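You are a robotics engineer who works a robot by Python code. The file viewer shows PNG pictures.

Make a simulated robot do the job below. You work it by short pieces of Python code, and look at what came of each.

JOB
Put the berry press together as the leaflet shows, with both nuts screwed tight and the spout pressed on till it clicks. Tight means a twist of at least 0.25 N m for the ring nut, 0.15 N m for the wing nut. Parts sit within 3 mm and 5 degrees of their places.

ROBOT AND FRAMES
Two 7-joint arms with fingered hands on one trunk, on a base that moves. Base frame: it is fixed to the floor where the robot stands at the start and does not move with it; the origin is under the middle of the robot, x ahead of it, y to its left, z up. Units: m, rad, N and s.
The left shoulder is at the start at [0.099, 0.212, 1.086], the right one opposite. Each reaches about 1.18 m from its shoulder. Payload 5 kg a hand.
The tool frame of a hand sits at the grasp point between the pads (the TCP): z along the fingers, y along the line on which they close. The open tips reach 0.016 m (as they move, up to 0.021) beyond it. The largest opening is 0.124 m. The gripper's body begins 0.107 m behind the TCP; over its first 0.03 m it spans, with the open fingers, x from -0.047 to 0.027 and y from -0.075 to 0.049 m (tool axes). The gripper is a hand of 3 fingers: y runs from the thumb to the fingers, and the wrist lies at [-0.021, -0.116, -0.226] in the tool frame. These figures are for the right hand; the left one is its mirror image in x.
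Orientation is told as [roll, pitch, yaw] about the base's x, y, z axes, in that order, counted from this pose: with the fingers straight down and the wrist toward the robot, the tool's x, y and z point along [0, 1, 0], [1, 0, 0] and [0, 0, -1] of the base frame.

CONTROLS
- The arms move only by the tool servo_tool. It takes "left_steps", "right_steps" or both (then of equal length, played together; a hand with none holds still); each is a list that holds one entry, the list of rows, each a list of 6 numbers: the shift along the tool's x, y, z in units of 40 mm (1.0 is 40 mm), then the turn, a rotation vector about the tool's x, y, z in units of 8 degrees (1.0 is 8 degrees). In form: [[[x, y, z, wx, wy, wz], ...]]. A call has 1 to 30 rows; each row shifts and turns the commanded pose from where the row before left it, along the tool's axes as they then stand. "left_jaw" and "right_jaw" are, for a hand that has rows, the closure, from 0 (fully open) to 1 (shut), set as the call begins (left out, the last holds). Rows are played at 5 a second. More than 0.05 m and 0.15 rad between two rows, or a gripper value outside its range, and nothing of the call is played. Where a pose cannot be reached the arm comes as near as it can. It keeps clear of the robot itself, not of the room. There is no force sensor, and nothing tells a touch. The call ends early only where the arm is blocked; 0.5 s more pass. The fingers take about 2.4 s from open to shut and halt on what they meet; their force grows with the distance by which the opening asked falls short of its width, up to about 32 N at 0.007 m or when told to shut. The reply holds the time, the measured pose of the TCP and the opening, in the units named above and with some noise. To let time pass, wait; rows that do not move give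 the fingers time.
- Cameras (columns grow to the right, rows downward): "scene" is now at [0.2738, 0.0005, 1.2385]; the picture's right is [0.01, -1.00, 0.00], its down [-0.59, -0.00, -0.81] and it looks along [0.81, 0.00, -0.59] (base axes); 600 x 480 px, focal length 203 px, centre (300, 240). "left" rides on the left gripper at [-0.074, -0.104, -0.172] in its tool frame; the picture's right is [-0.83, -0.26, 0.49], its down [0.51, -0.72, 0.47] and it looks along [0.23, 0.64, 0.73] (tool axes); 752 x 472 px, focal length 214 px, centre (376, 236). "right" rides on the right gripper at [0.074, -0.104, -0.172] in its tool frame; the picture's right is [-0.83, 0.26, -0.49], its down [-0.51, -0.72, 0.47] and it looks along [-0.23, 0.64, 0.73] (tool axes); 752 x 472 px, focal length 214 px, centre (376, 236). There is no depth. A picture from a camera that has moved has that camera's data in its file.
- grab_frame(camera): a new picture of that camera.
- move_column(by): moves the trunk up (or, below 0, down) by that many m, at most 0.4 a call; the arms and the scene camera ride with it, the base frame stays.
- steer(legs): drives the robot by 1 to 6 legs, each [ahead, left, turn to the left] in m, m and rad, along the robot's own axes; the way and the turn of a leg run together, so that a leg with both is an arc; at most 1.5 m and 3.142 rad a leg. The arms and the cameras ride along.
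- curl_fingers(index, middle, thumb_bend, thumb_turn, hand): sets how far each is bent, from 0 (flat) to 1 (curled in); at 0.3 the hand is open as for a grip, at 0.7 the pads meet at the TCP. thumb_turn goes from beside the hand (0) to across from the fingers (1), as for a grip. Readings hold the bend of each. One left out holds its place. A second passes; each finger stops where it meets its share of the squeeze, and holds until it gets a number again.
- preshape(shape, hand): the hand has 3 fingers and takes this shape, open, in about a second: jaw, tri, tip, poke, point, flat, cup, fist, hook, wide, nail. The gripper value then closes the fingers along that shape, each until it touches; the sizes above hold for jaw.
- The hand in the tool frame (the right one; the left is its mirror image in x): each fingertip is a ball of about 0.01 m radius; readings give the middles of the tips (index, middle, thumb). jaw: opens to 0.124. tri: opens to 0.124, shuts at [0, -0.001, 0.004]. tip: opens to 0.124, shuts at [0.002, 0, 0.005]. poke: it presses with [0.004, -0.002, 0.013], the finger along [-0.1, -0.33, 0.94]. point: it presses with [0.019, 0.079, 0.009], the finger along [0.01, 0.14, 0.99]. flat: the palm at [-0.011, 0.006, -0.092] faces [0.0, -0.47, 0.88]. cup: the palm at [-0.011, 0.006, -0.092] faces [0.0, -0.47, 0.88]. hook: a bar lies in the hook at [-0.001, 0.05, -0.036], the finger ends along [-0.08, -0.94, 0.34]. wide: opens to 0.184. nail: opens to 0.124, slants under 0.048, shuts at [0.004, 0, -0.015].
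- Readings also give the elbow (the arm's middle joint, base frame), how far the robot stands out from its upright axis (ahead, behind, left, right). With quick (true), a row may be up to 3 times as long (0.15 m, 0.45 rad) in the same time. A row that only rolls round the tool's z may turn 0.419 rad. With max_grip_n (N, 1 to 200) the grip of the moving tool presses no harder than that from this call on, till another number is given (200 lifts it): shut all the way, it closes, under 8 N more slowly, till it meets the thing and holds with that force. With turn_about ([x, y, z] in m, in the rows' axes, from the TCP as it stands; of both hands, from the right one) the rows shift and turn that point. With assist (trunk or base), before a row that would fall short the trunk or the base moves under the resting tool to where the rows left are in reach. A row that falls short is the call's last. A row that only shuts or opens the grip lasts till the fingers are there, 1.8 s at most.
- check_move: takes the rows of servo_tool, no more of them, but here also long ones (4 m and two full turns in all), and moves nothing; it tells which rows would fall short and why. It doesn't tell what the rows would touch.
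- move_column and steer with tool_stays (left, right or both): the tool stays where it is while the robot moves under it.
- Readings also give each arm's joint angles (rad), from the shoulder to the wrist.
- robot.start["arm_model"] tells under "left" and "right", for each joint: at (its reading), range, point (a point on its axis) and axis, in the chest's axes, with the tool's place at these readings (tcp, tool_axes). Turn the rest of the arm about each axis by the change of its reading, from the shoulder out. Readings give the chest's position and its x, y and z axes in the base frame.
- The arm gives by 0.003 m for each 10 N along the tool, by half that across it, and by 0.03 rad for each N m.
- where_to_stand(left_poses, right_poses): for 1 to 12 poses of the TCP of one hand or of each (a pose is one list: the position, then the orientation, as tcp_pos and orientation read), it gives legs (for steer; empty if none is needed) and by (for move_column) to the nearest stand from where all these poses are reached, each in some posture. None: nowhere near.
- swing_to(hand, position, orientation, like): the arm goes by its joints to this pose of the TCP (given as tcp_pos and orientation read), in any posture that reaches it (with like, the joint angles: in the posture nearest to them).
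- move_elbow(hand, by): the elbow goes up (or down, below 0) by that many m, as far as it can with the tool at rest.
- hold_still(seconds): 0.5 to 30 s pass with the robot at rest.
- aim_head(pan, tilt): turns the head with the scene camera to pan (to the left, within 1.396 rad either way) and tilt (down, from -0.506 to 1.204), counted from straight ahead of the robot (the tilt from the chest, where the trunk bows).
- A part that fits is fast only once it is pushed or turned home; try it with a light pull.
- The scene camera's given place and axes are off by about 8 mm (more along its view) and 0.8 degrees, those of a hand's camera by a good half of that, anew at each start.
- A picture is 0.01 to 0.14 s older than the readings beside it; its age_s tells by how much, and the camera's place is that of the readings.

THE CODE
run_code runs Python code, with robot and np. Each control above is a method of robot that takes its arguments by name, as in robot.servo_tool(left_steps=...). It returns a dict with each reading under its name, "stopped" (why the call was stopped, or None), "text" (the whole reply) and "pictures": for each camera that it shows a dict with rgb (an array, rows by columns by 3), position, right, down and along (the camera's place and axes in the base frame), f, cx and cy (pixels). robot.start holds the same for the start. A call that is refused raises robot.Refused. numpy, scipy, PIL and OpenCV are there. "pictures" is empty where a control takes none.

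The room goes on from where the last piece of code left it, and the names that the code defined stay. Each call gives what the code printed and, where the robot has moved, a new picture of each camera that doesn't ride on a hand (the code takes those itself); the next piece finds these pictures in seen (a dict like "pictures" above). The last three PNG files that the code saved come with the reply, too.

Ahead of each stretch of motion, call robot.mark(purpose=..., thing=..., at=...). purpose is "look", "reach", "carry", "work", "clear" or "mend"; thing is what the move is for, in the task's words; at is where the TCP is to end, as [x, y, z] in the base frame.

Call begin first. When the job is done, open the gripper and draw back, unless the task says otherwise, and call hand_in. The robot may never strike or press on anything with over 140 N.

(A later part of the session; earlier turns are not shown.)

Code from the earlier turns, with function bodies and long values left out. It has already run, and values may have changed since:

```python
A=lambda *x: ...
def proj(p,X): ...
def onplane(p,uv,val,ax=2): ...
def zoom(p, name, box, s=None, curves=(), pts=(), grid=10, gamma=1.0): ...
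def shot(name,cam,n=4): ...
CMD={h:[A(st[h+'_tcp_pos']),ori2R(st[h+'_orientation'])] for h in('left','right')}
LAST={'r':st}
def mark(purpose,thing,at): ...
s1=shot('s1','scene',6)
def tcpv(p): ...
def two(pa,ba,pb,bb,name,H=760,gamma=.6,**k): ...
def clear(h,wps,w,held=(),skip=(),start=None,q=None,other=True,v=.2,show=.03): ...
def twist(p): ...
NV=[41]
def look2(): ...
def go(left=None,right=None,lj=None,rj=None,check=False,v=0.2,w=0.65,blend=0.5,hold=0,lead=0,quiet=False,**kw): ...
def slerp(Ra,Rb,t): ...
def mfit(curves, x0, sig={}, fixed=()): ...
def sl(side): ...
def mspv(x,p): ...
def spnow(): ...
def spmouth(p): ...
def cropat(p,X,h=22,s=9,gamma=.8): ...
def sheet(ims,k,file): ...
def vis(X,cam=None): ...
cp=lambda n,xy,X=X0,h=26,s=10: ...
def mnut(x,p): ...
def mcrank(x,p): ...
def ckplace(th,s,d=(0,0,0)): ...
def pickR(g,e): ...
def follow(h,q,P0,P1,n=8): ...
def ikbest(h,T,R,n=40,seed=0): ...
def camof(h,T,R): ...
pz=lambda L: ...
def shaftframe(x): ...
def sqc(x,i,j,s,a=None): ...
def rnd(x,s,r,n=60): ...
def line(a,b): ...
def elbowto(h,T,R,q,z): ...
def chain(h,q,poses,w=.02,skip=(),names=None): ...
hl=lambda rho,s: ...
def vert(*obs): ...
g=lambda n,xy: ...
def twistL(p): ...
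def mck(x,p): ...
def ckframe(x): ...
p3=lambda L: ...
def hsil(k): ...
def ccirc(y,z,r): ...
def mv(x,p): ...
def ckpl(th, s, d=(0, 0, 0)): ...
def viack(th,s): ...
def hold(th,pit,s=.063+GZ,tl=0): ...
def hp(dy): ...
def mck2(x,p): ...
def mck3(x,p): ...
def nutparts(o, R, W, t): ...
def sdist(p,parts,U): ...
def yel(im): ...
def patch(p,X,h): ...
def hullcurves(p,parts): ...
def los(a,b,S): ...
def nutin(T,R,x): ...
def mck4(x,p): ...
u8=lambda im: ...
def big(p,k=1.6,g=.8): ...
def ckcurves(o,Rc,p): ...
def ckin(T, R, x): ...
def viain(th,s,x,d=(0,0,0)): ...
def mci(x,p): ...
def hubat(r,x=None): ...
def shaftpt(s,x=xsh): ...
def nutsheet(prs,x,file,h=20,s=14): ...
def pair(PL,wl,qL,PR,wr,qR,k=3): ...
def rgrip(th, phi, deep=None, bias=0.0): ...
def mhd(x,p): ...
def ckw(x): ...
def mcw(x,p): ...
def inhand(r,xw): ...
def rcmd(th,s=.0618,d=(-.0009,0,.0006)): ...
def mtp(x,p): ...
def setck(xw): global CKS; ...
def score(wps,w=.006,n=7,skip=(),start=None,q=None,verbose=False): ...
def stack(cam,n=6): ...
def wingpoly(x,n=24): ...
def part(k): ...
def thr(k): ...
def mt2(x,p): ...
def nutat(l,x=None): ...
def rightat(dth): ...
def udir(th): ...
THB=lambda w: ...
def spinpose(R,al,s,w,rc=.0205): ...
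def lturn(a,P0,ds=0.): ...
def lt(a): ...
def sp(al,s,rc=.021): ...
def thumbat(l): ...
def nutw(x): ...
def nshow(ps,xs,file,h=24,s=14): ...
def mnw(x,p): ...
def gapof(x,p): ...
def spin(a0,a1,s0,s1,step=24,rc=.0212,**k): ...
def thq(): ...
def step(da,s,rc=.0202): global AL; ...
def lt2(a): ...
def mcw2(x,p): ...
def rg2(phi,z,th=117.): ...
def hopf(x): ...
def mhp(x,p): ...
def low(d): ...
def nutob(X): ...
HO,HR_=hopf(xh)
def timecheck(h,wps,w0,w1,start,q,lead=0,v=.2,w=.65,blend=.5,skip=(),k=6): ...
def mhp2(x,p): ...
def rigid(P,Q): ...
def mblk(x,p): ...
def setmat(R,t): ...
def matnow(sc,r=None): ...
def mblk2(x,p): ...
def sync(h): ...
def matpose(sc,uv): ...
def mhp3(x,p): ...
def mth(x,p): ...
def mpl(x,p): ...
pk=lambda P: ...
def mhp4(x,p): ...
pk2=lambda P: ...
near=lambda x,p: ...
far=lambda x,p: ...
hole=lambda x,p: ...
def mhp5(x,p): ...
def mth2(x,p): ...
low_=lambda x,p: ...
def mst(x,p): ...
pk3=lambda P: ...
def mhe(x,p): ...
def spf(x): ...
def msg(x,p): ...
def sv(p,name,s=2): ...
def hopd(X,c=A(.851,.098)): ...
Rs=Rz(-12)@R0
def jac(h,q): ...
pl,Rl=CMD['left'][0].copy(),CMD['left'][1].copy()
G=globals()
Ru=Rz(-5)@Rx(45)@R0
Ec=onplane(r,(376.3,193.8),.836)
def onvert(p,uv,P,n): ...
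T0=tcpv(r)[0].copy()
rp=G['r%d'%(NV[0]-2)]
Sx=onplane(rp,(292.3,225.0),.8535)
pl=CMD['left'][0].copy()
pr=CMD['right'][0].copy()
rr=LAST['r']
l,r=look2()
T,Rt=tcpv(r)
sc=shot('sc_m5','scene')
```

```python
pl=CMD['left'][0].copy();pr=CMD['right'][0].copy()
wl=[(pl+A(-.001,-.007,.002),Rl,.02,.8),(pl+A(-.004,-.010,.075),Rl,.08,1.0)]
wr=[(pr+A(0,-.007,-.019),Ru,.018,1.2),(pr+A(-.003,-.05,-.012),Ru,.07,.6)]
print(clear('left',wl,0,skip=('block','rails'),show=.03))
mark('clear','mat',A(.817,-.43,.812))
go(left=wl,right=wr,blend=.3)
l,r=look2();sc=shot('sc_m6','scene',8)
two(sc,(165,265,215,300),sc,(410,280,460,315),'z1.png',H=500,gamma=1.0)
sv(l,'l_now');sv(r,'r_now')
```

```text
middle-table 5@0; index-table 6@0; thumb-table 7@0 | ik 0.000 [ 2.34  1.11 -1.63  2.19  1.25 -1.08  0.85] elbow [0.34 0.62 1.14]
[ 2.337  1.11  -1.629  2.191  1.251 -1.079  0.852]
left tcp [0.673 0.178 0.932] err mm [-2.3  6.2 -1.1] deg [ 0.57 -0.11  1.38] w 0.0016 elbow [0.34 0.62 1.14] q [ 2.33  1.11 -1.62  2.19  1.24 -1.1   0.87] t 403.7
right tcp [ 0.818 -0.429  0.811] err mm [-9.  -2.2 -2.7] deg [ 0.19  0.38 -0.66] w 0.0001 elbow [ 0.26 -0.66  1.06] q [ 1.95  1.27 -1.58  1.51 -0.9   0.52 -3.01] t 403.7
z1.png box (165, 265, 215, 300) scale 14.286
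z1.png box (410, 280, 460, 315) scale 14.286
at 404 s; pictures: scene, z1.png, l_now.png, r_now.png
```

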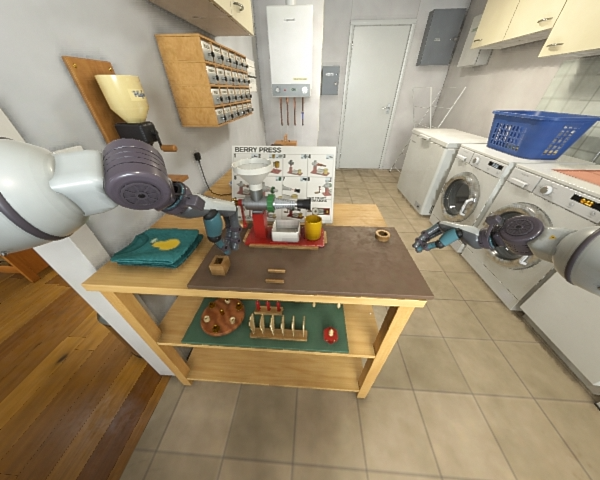

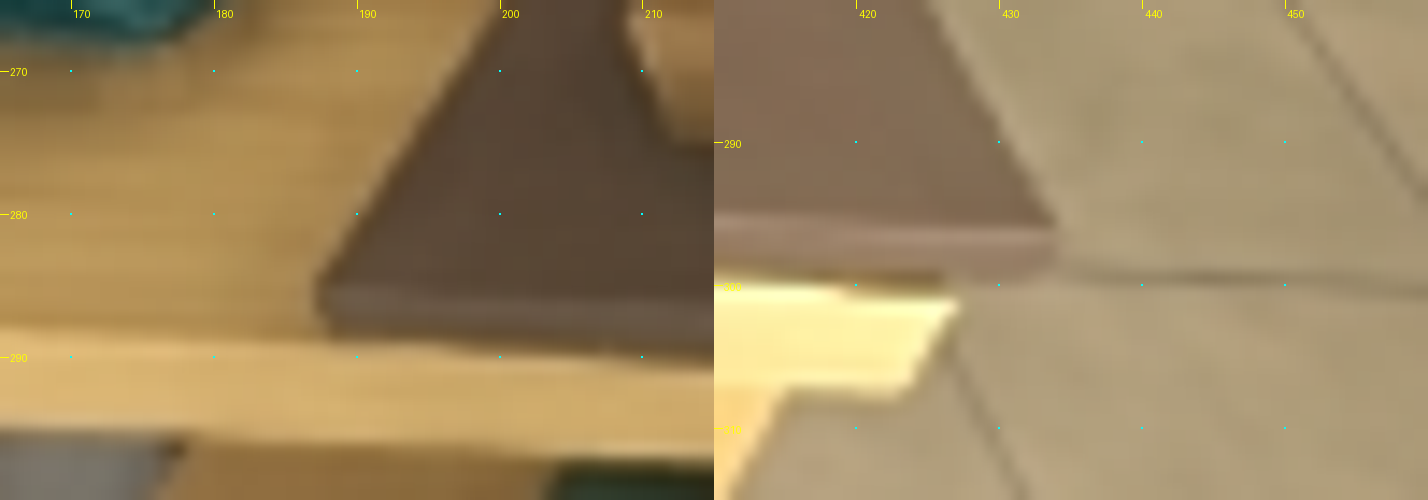

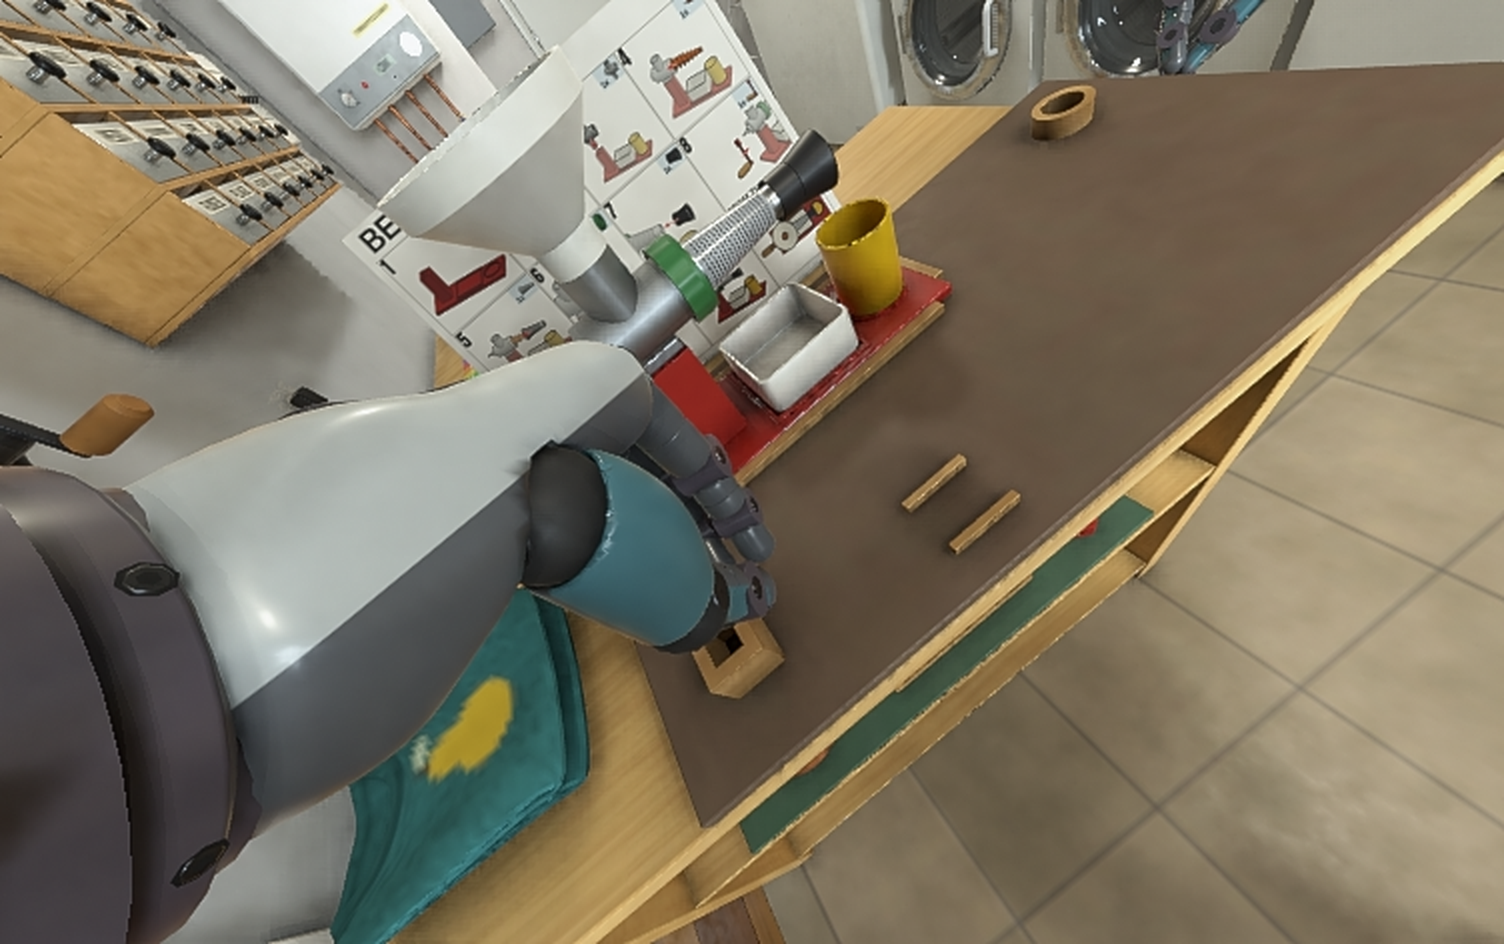

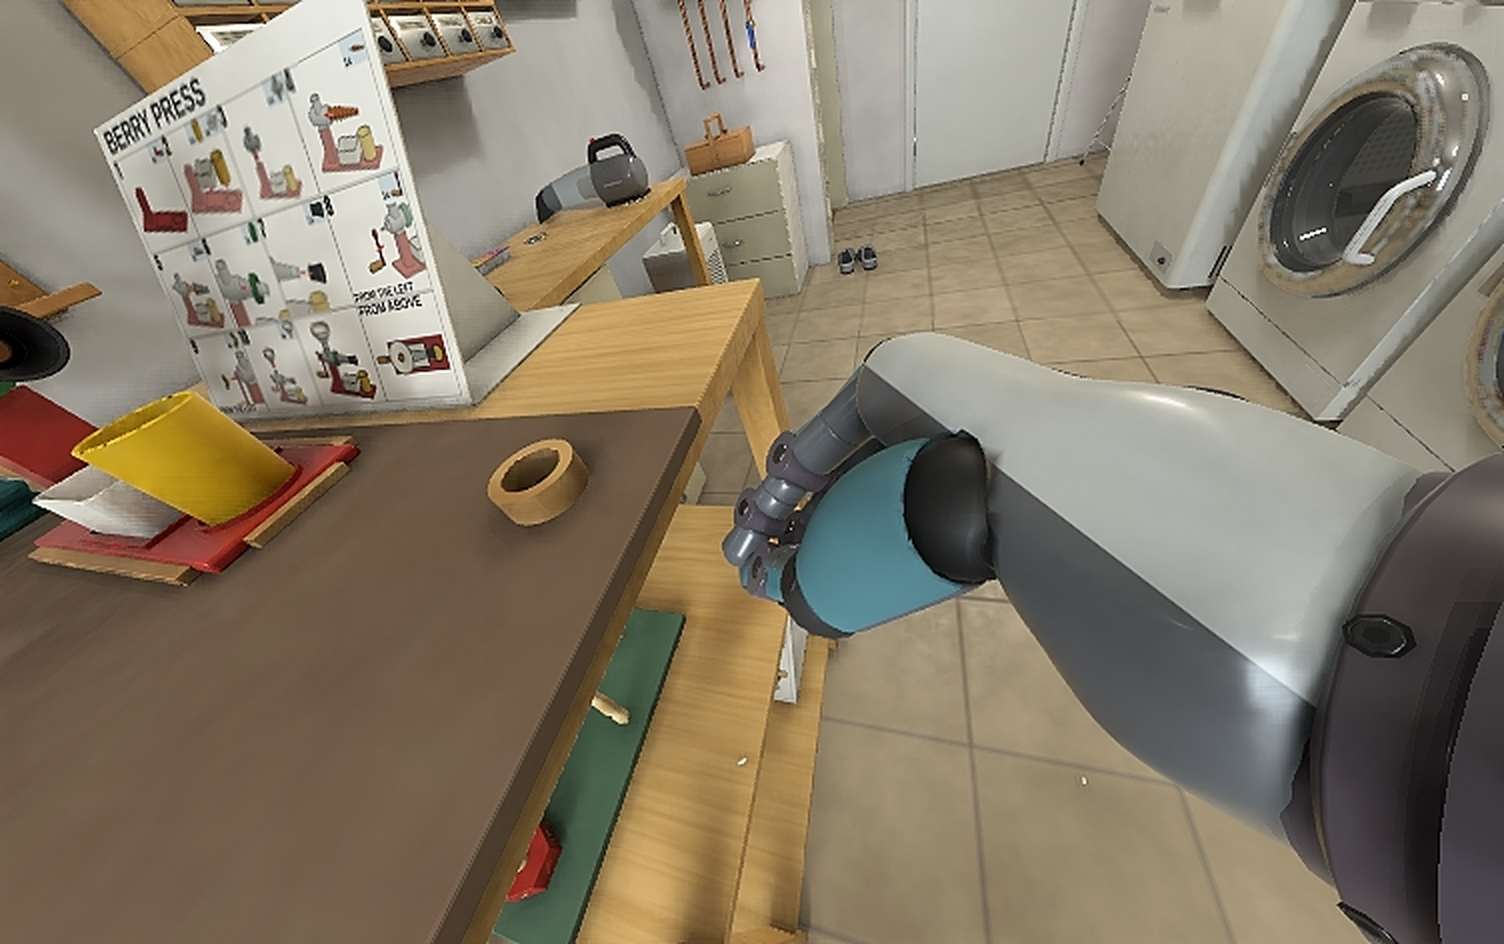

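```python
RM,tM=matpose(sc,[(187.0,285.6),(434.2,296.3)]);setmat(RM,tM)
print('stand now',onplane(r,(265.0,235.3),.8535),'was',HO)
print('rear corner',onplane(r,(348.3,203.5),.836))
two(s1,(60,120,480,400),sc,(60,124,480,404),'z1.png',H=620,gamma=1.0,grid=100)
zoom(l,'zl.png',(180,10,490,240),grid=50)
```

```text
yaw 0.4 centre [-10. -24.  -0.] corners [[-12.0, -25.0], [-8.0, -25.0], [-12.0, -23.0]] throat [-11. -23.  -0.] hopper [ -8. -23.  -0.] res [[-0.0, -0.0], [0.0, 0.0]]
stand now [ 0.849 -0.302  0.854] was [ 0.86 -0.28  0.93]
rear corner [ 0.916 -0.376  0.836]
z1.png box (60, 120, 480, 400) scale 2.214
z1.png box (60, 124, 480, 404) scale 2.214
zl.png box (180, 10, 490, 240) scale 4.516
at 404 s; pictures: z1.png, zl.png
```

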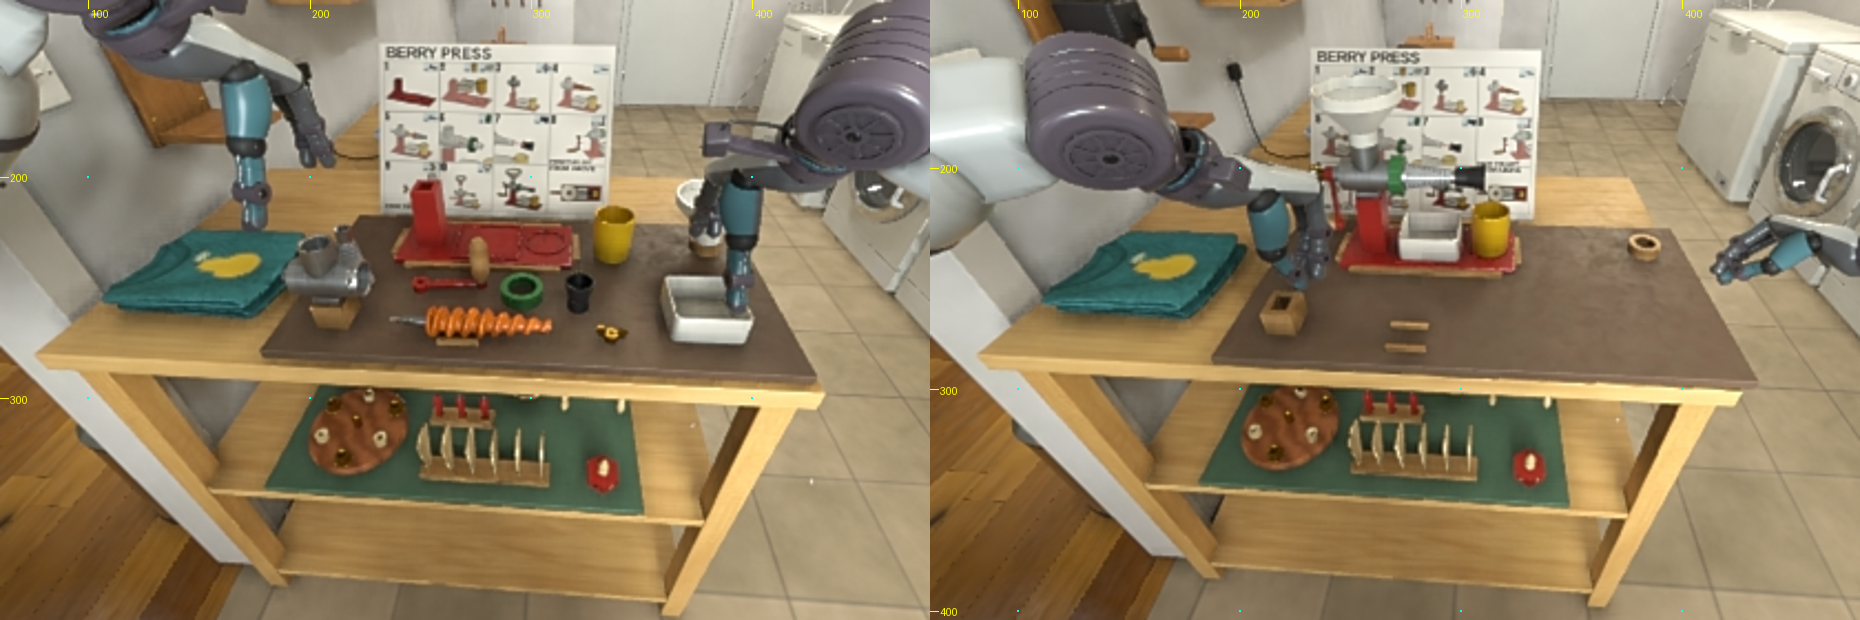

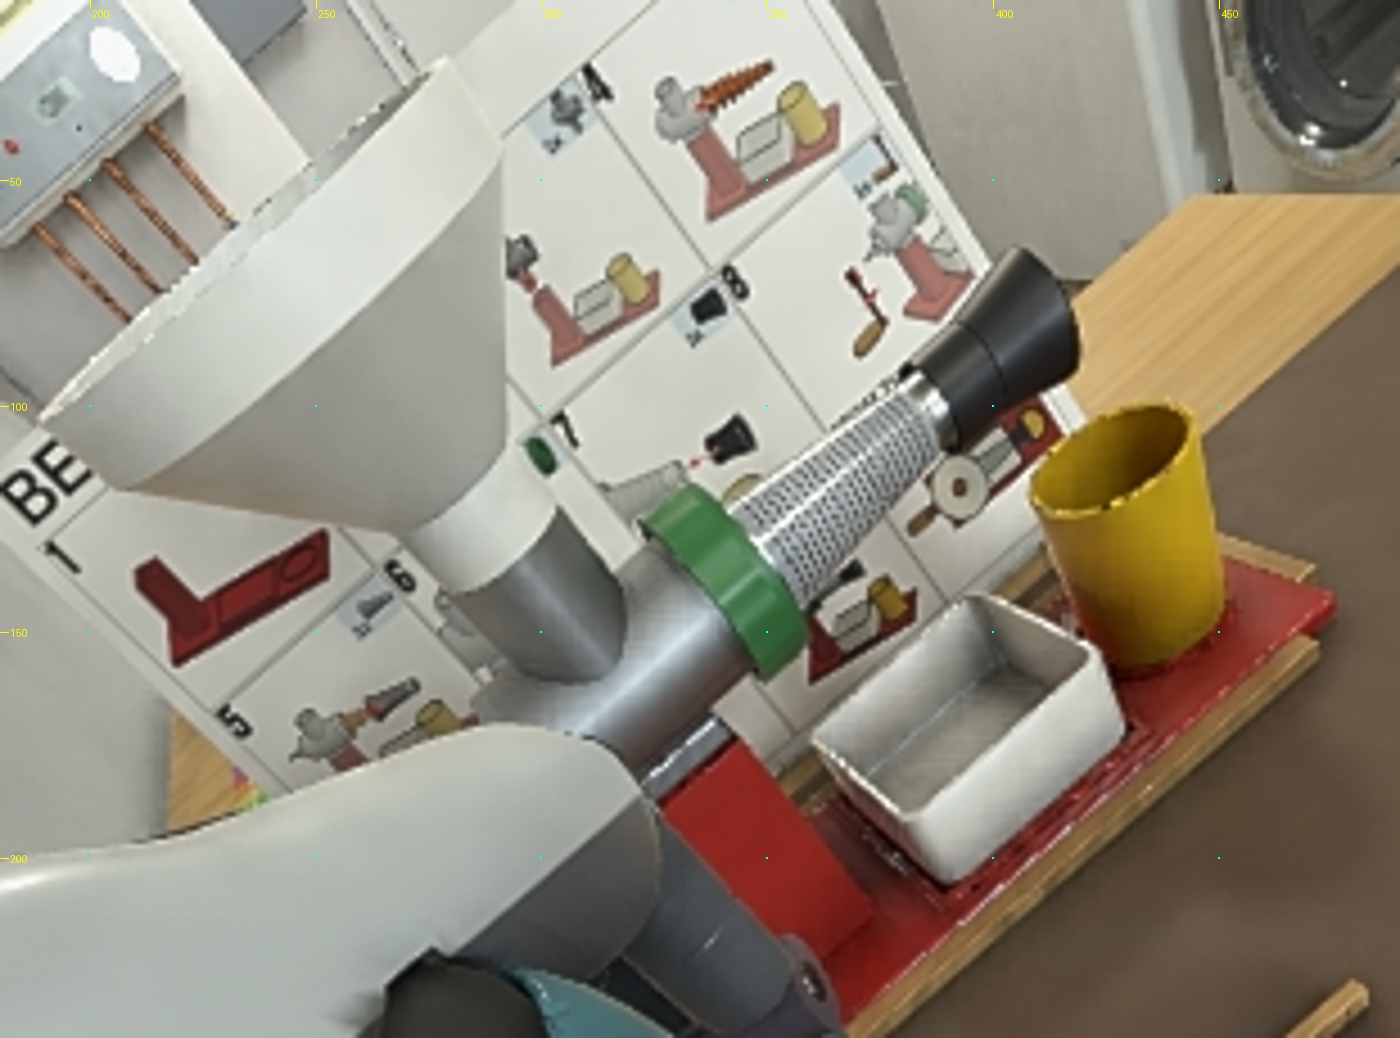

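```python
zoom(l,'zl.png',(345,120,485,220),grid=50,gamma=.7)
zoom(r,'zr.png',(0,185,190,300),grid=50,gamma=.7)
lp=G['l%d'%(NV[0]-2)]
zoom(lp,'zl2.png',(190,0,420,185),grid=50,gamma=.8)
```

```text
zl.png box (345, 120, 485, 220) scale 10.0
zr.png box (0, 185, 190, 300) scale 7.368
zl2.png box (190, 0, 420, 185) scale 6.087
at 404 s; pictures: zl.png, zr.png, zl2.png
```

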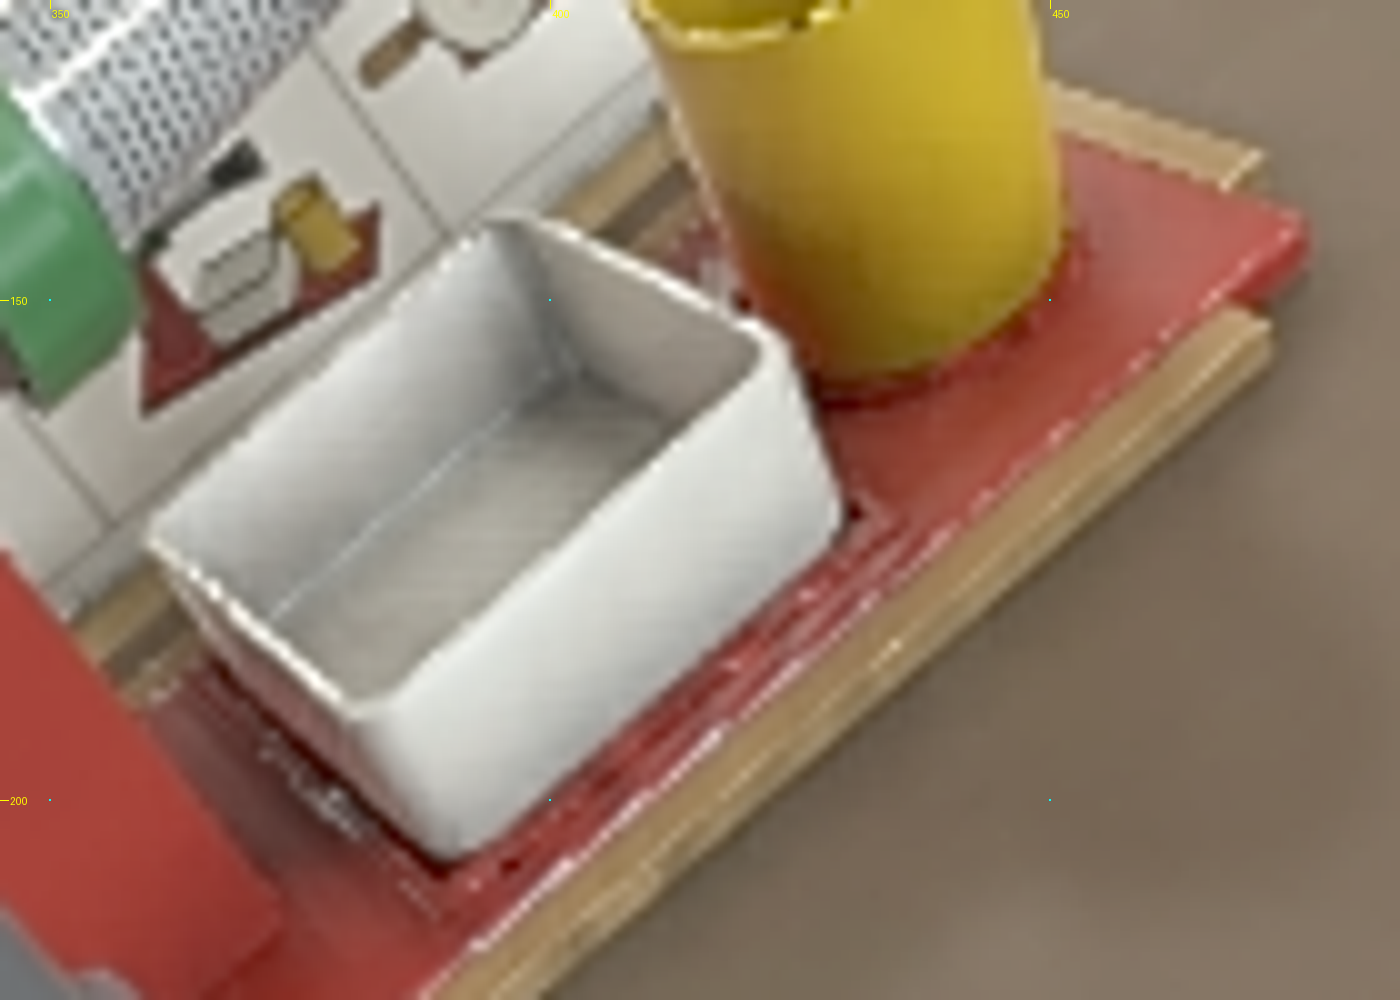

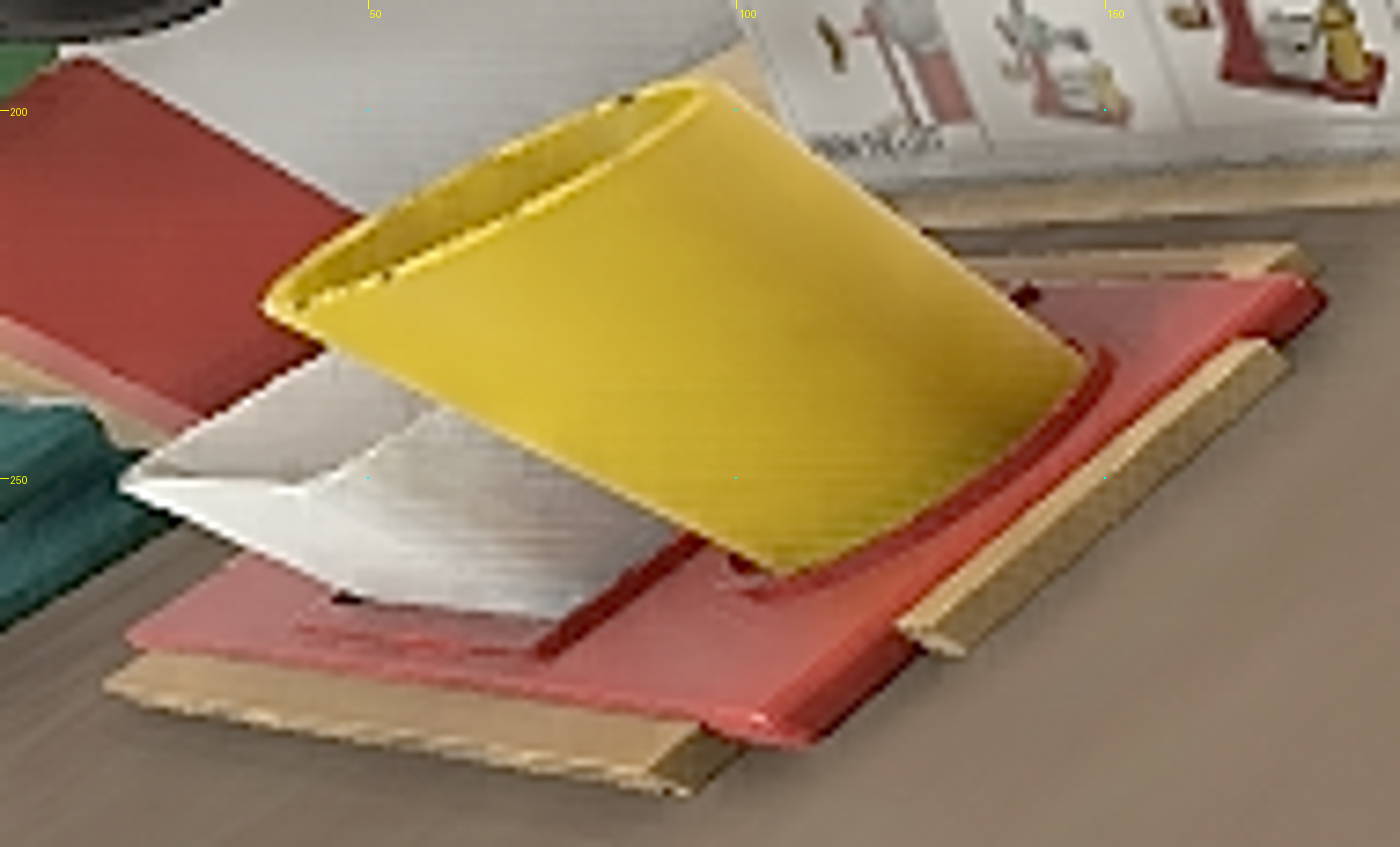

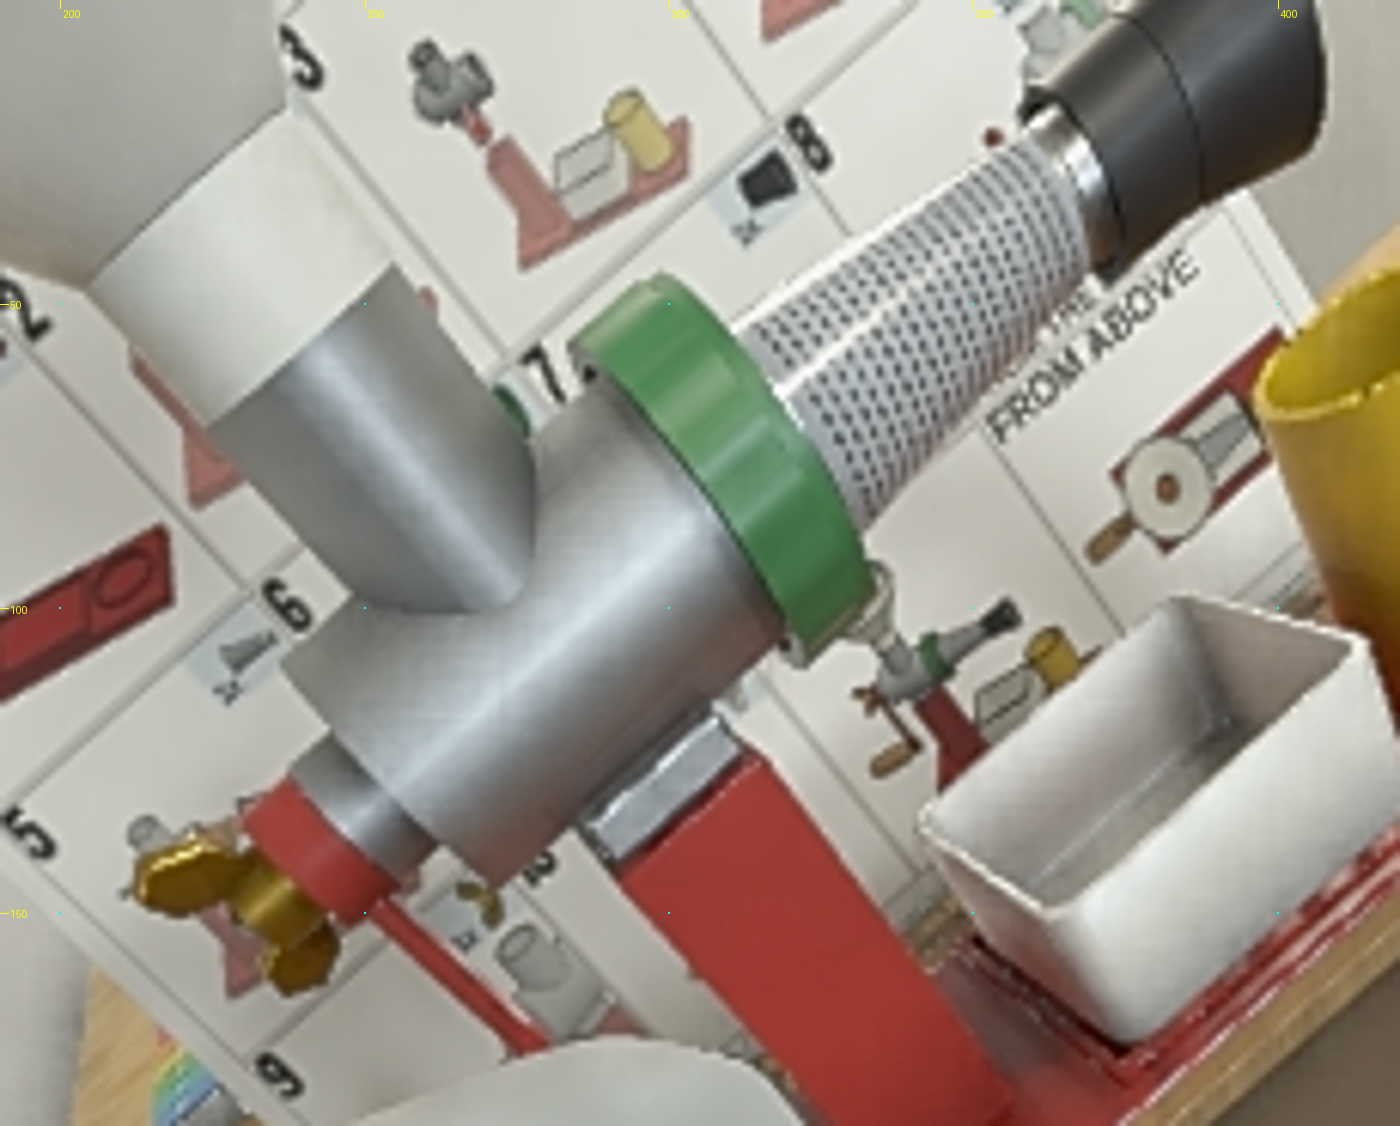

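```python
pl=CMD['left'][0].copy();pr=CMD['right'][0].copy()
Lf=A(.60,.19,1.0);Rf=A(.70,-.45,.96)
wl=[(Lf,Rl,.1,1.2)]
wr=[(pr+A(-.02,-.03,.04),slerp(Ru,Rs,.2),.12,0),(Rf,slerp(Ru,Rs,.8),.15,0)]
clear('left',wl,.124,show=.08)
clear('right',wr,.124,skip=('table',),show=.08)
go(left=wl,right=wr,check=True)
```

```text
middle-barrel 62@0; middle-column 67@0; middle-throat 69@0; middle-block 70@0; thumb-block 71@0; middle-nut 75@0; middle-crank 78@0; middle-hop2 79@0; middle-table 80@0; middle-ring 80@0 | ik 0.000 [ 2.44  1.22 -1.55  2.33  1.39 -1.2   0.85] elbow [0.29 0.65 1.16]
index-hopper 70@0 | ik 0.001 [ 2.24  1.44 -1.47  2.   -1.84  1.15 -2.3 ] elbow [ 0.19 -0.68  1.12]
10 rows: every row is in reach
left fingertips at the last pose, as now bent (base frame): [[0.606, 0.182, 0.996], [0.614, 0.204, 0.994], [0.589, 0.197, 0.997]]
right fingertips at the last pose, as now bent (base frame): [[0.699, -0.44, 0.957], [0.693, -0.465, 0.953], [0.69, -0.451, 0.957]]
at 404 s; pictures: scene
```

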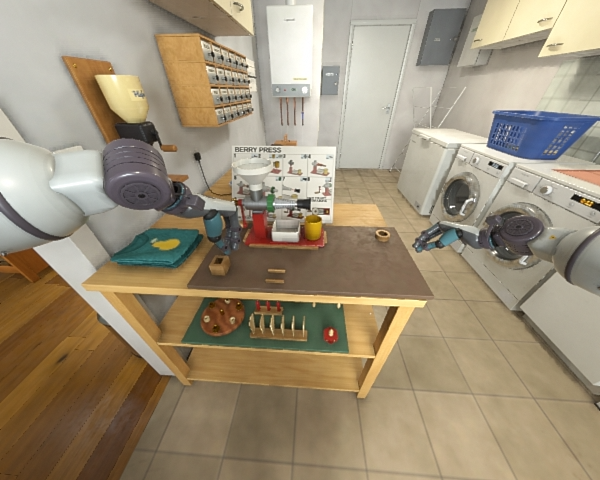

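```python
mark('clear','berry press',Rf)
go(left=wl,right=wr,lj=0,rj=0,hold=2)
l,r=look2();sc=shot('sc_end','scene',8)
zoom(sc,'z1.png',(170,135,450,310),grid=100)
sv(l,'l_now');sv(r,'r_now')
```

```text
left tcp [0.598 0.195 1.   ] err mm [-1.6  5.4  0.2] deg [ 0.57 -0.06  1.35] w 0.118 elbow [0.29 0.65 1.15] q [ 2.42  1.22 -1.52  2.34  1.38 -1.23  0.88] t 406.1
right tcp [ 0.693 -0.452  0.958] err mm [-6.8 -2.  -1.8] deg [ 0.37  0.12 -0.86] w 0.1162 elbow [ 0.18 -0.68  1.12] q [ 2.32  1.46 -1.55  2.01 -1.84  1.15 -2.29] t 406.1
z1.png box (170, 135, 450, 310) scale 5.0
at 409 s; pictures: scene, z1.png, l_now.png, r_now.png
```

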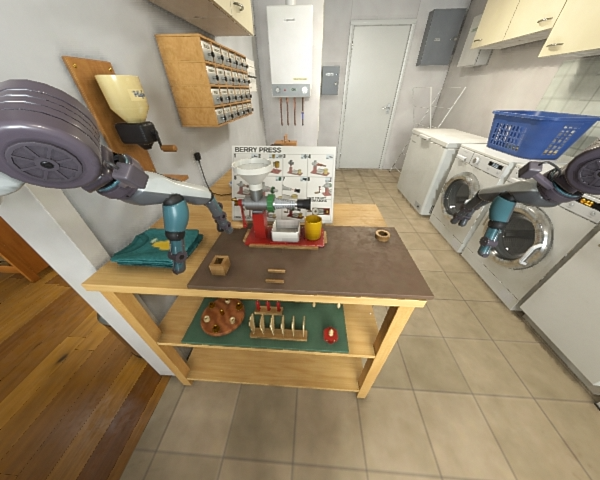

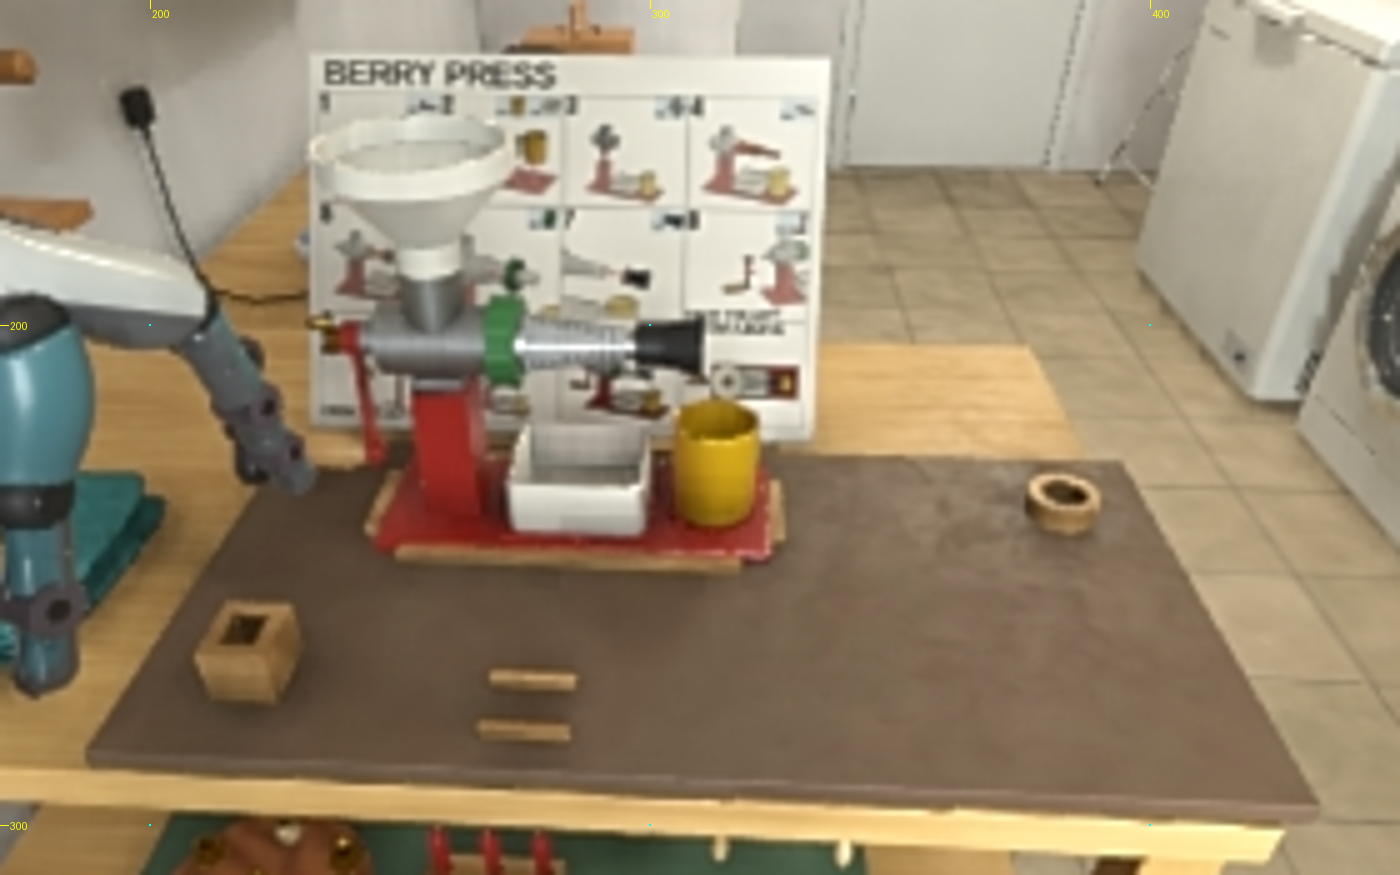

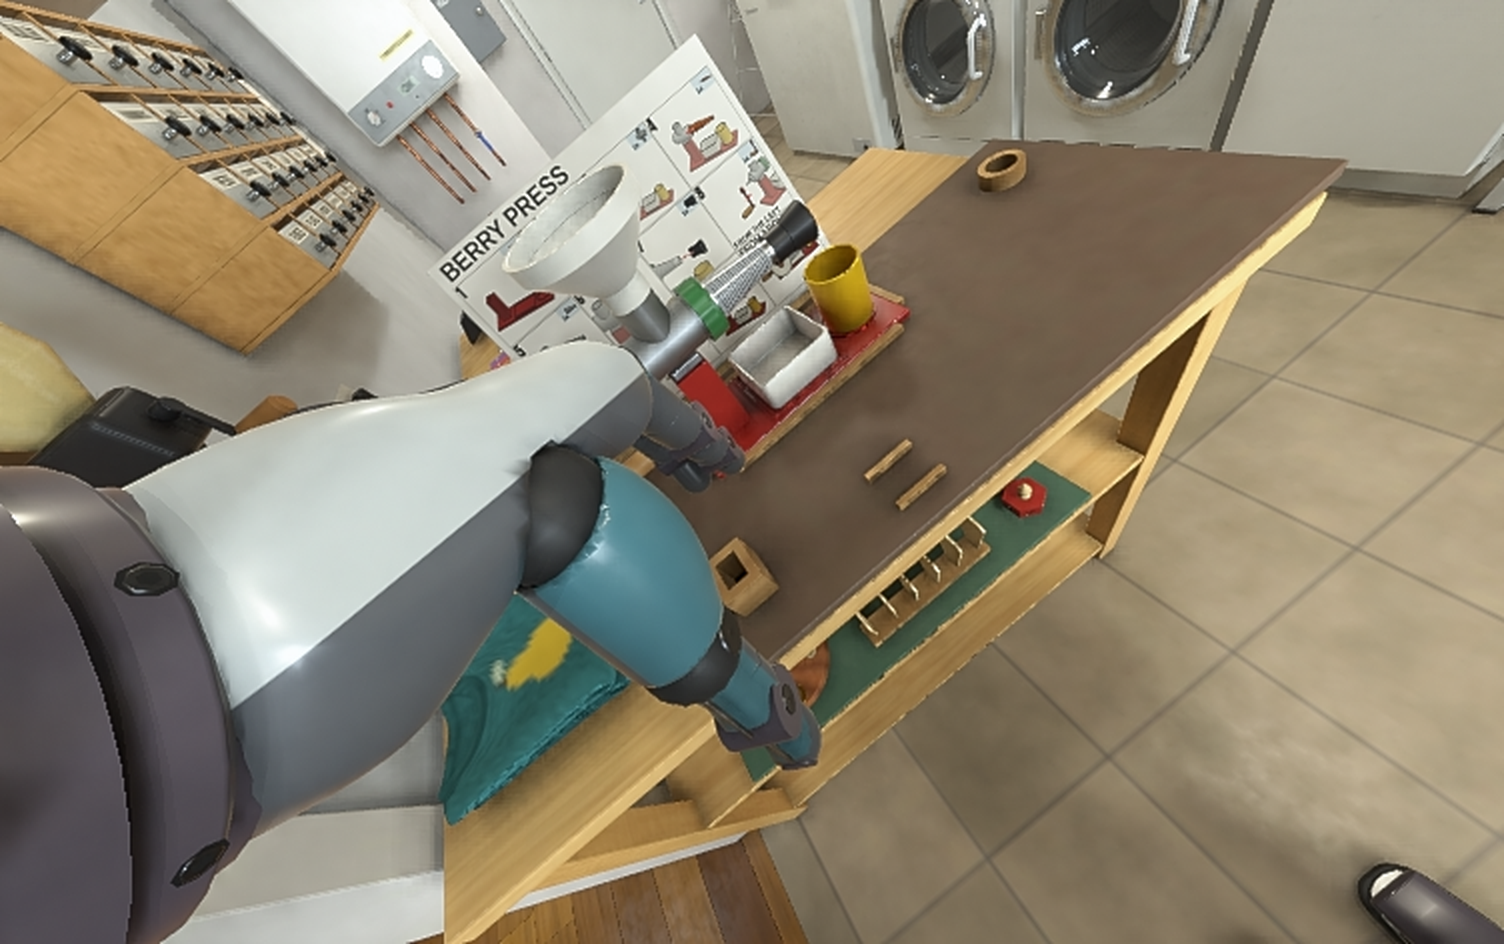

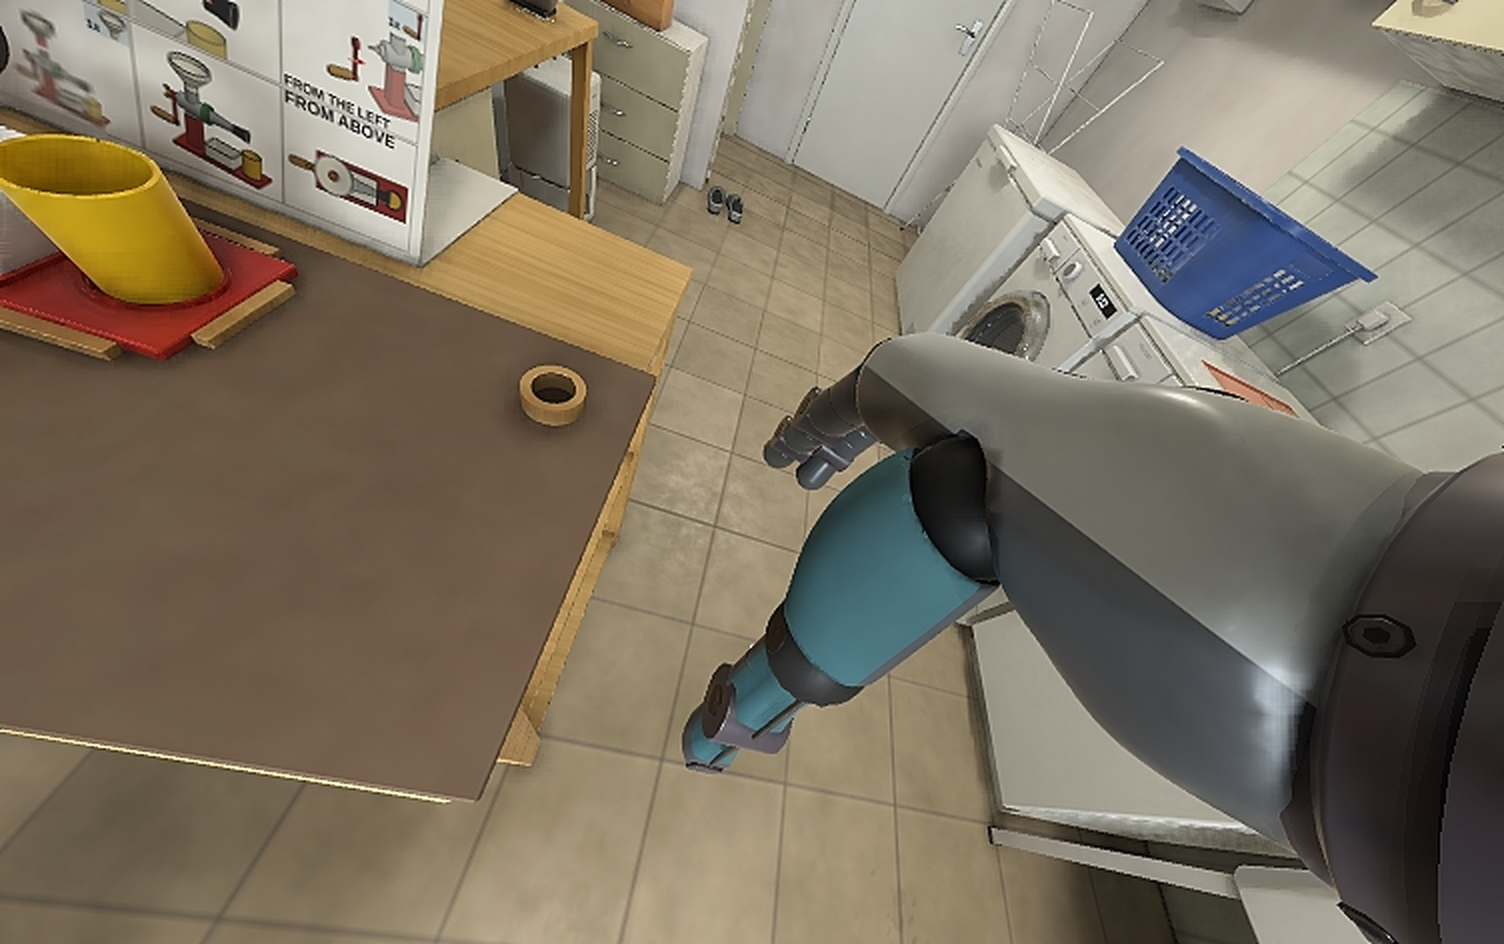

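Request:
hand_in()

```text
Handed in.
```

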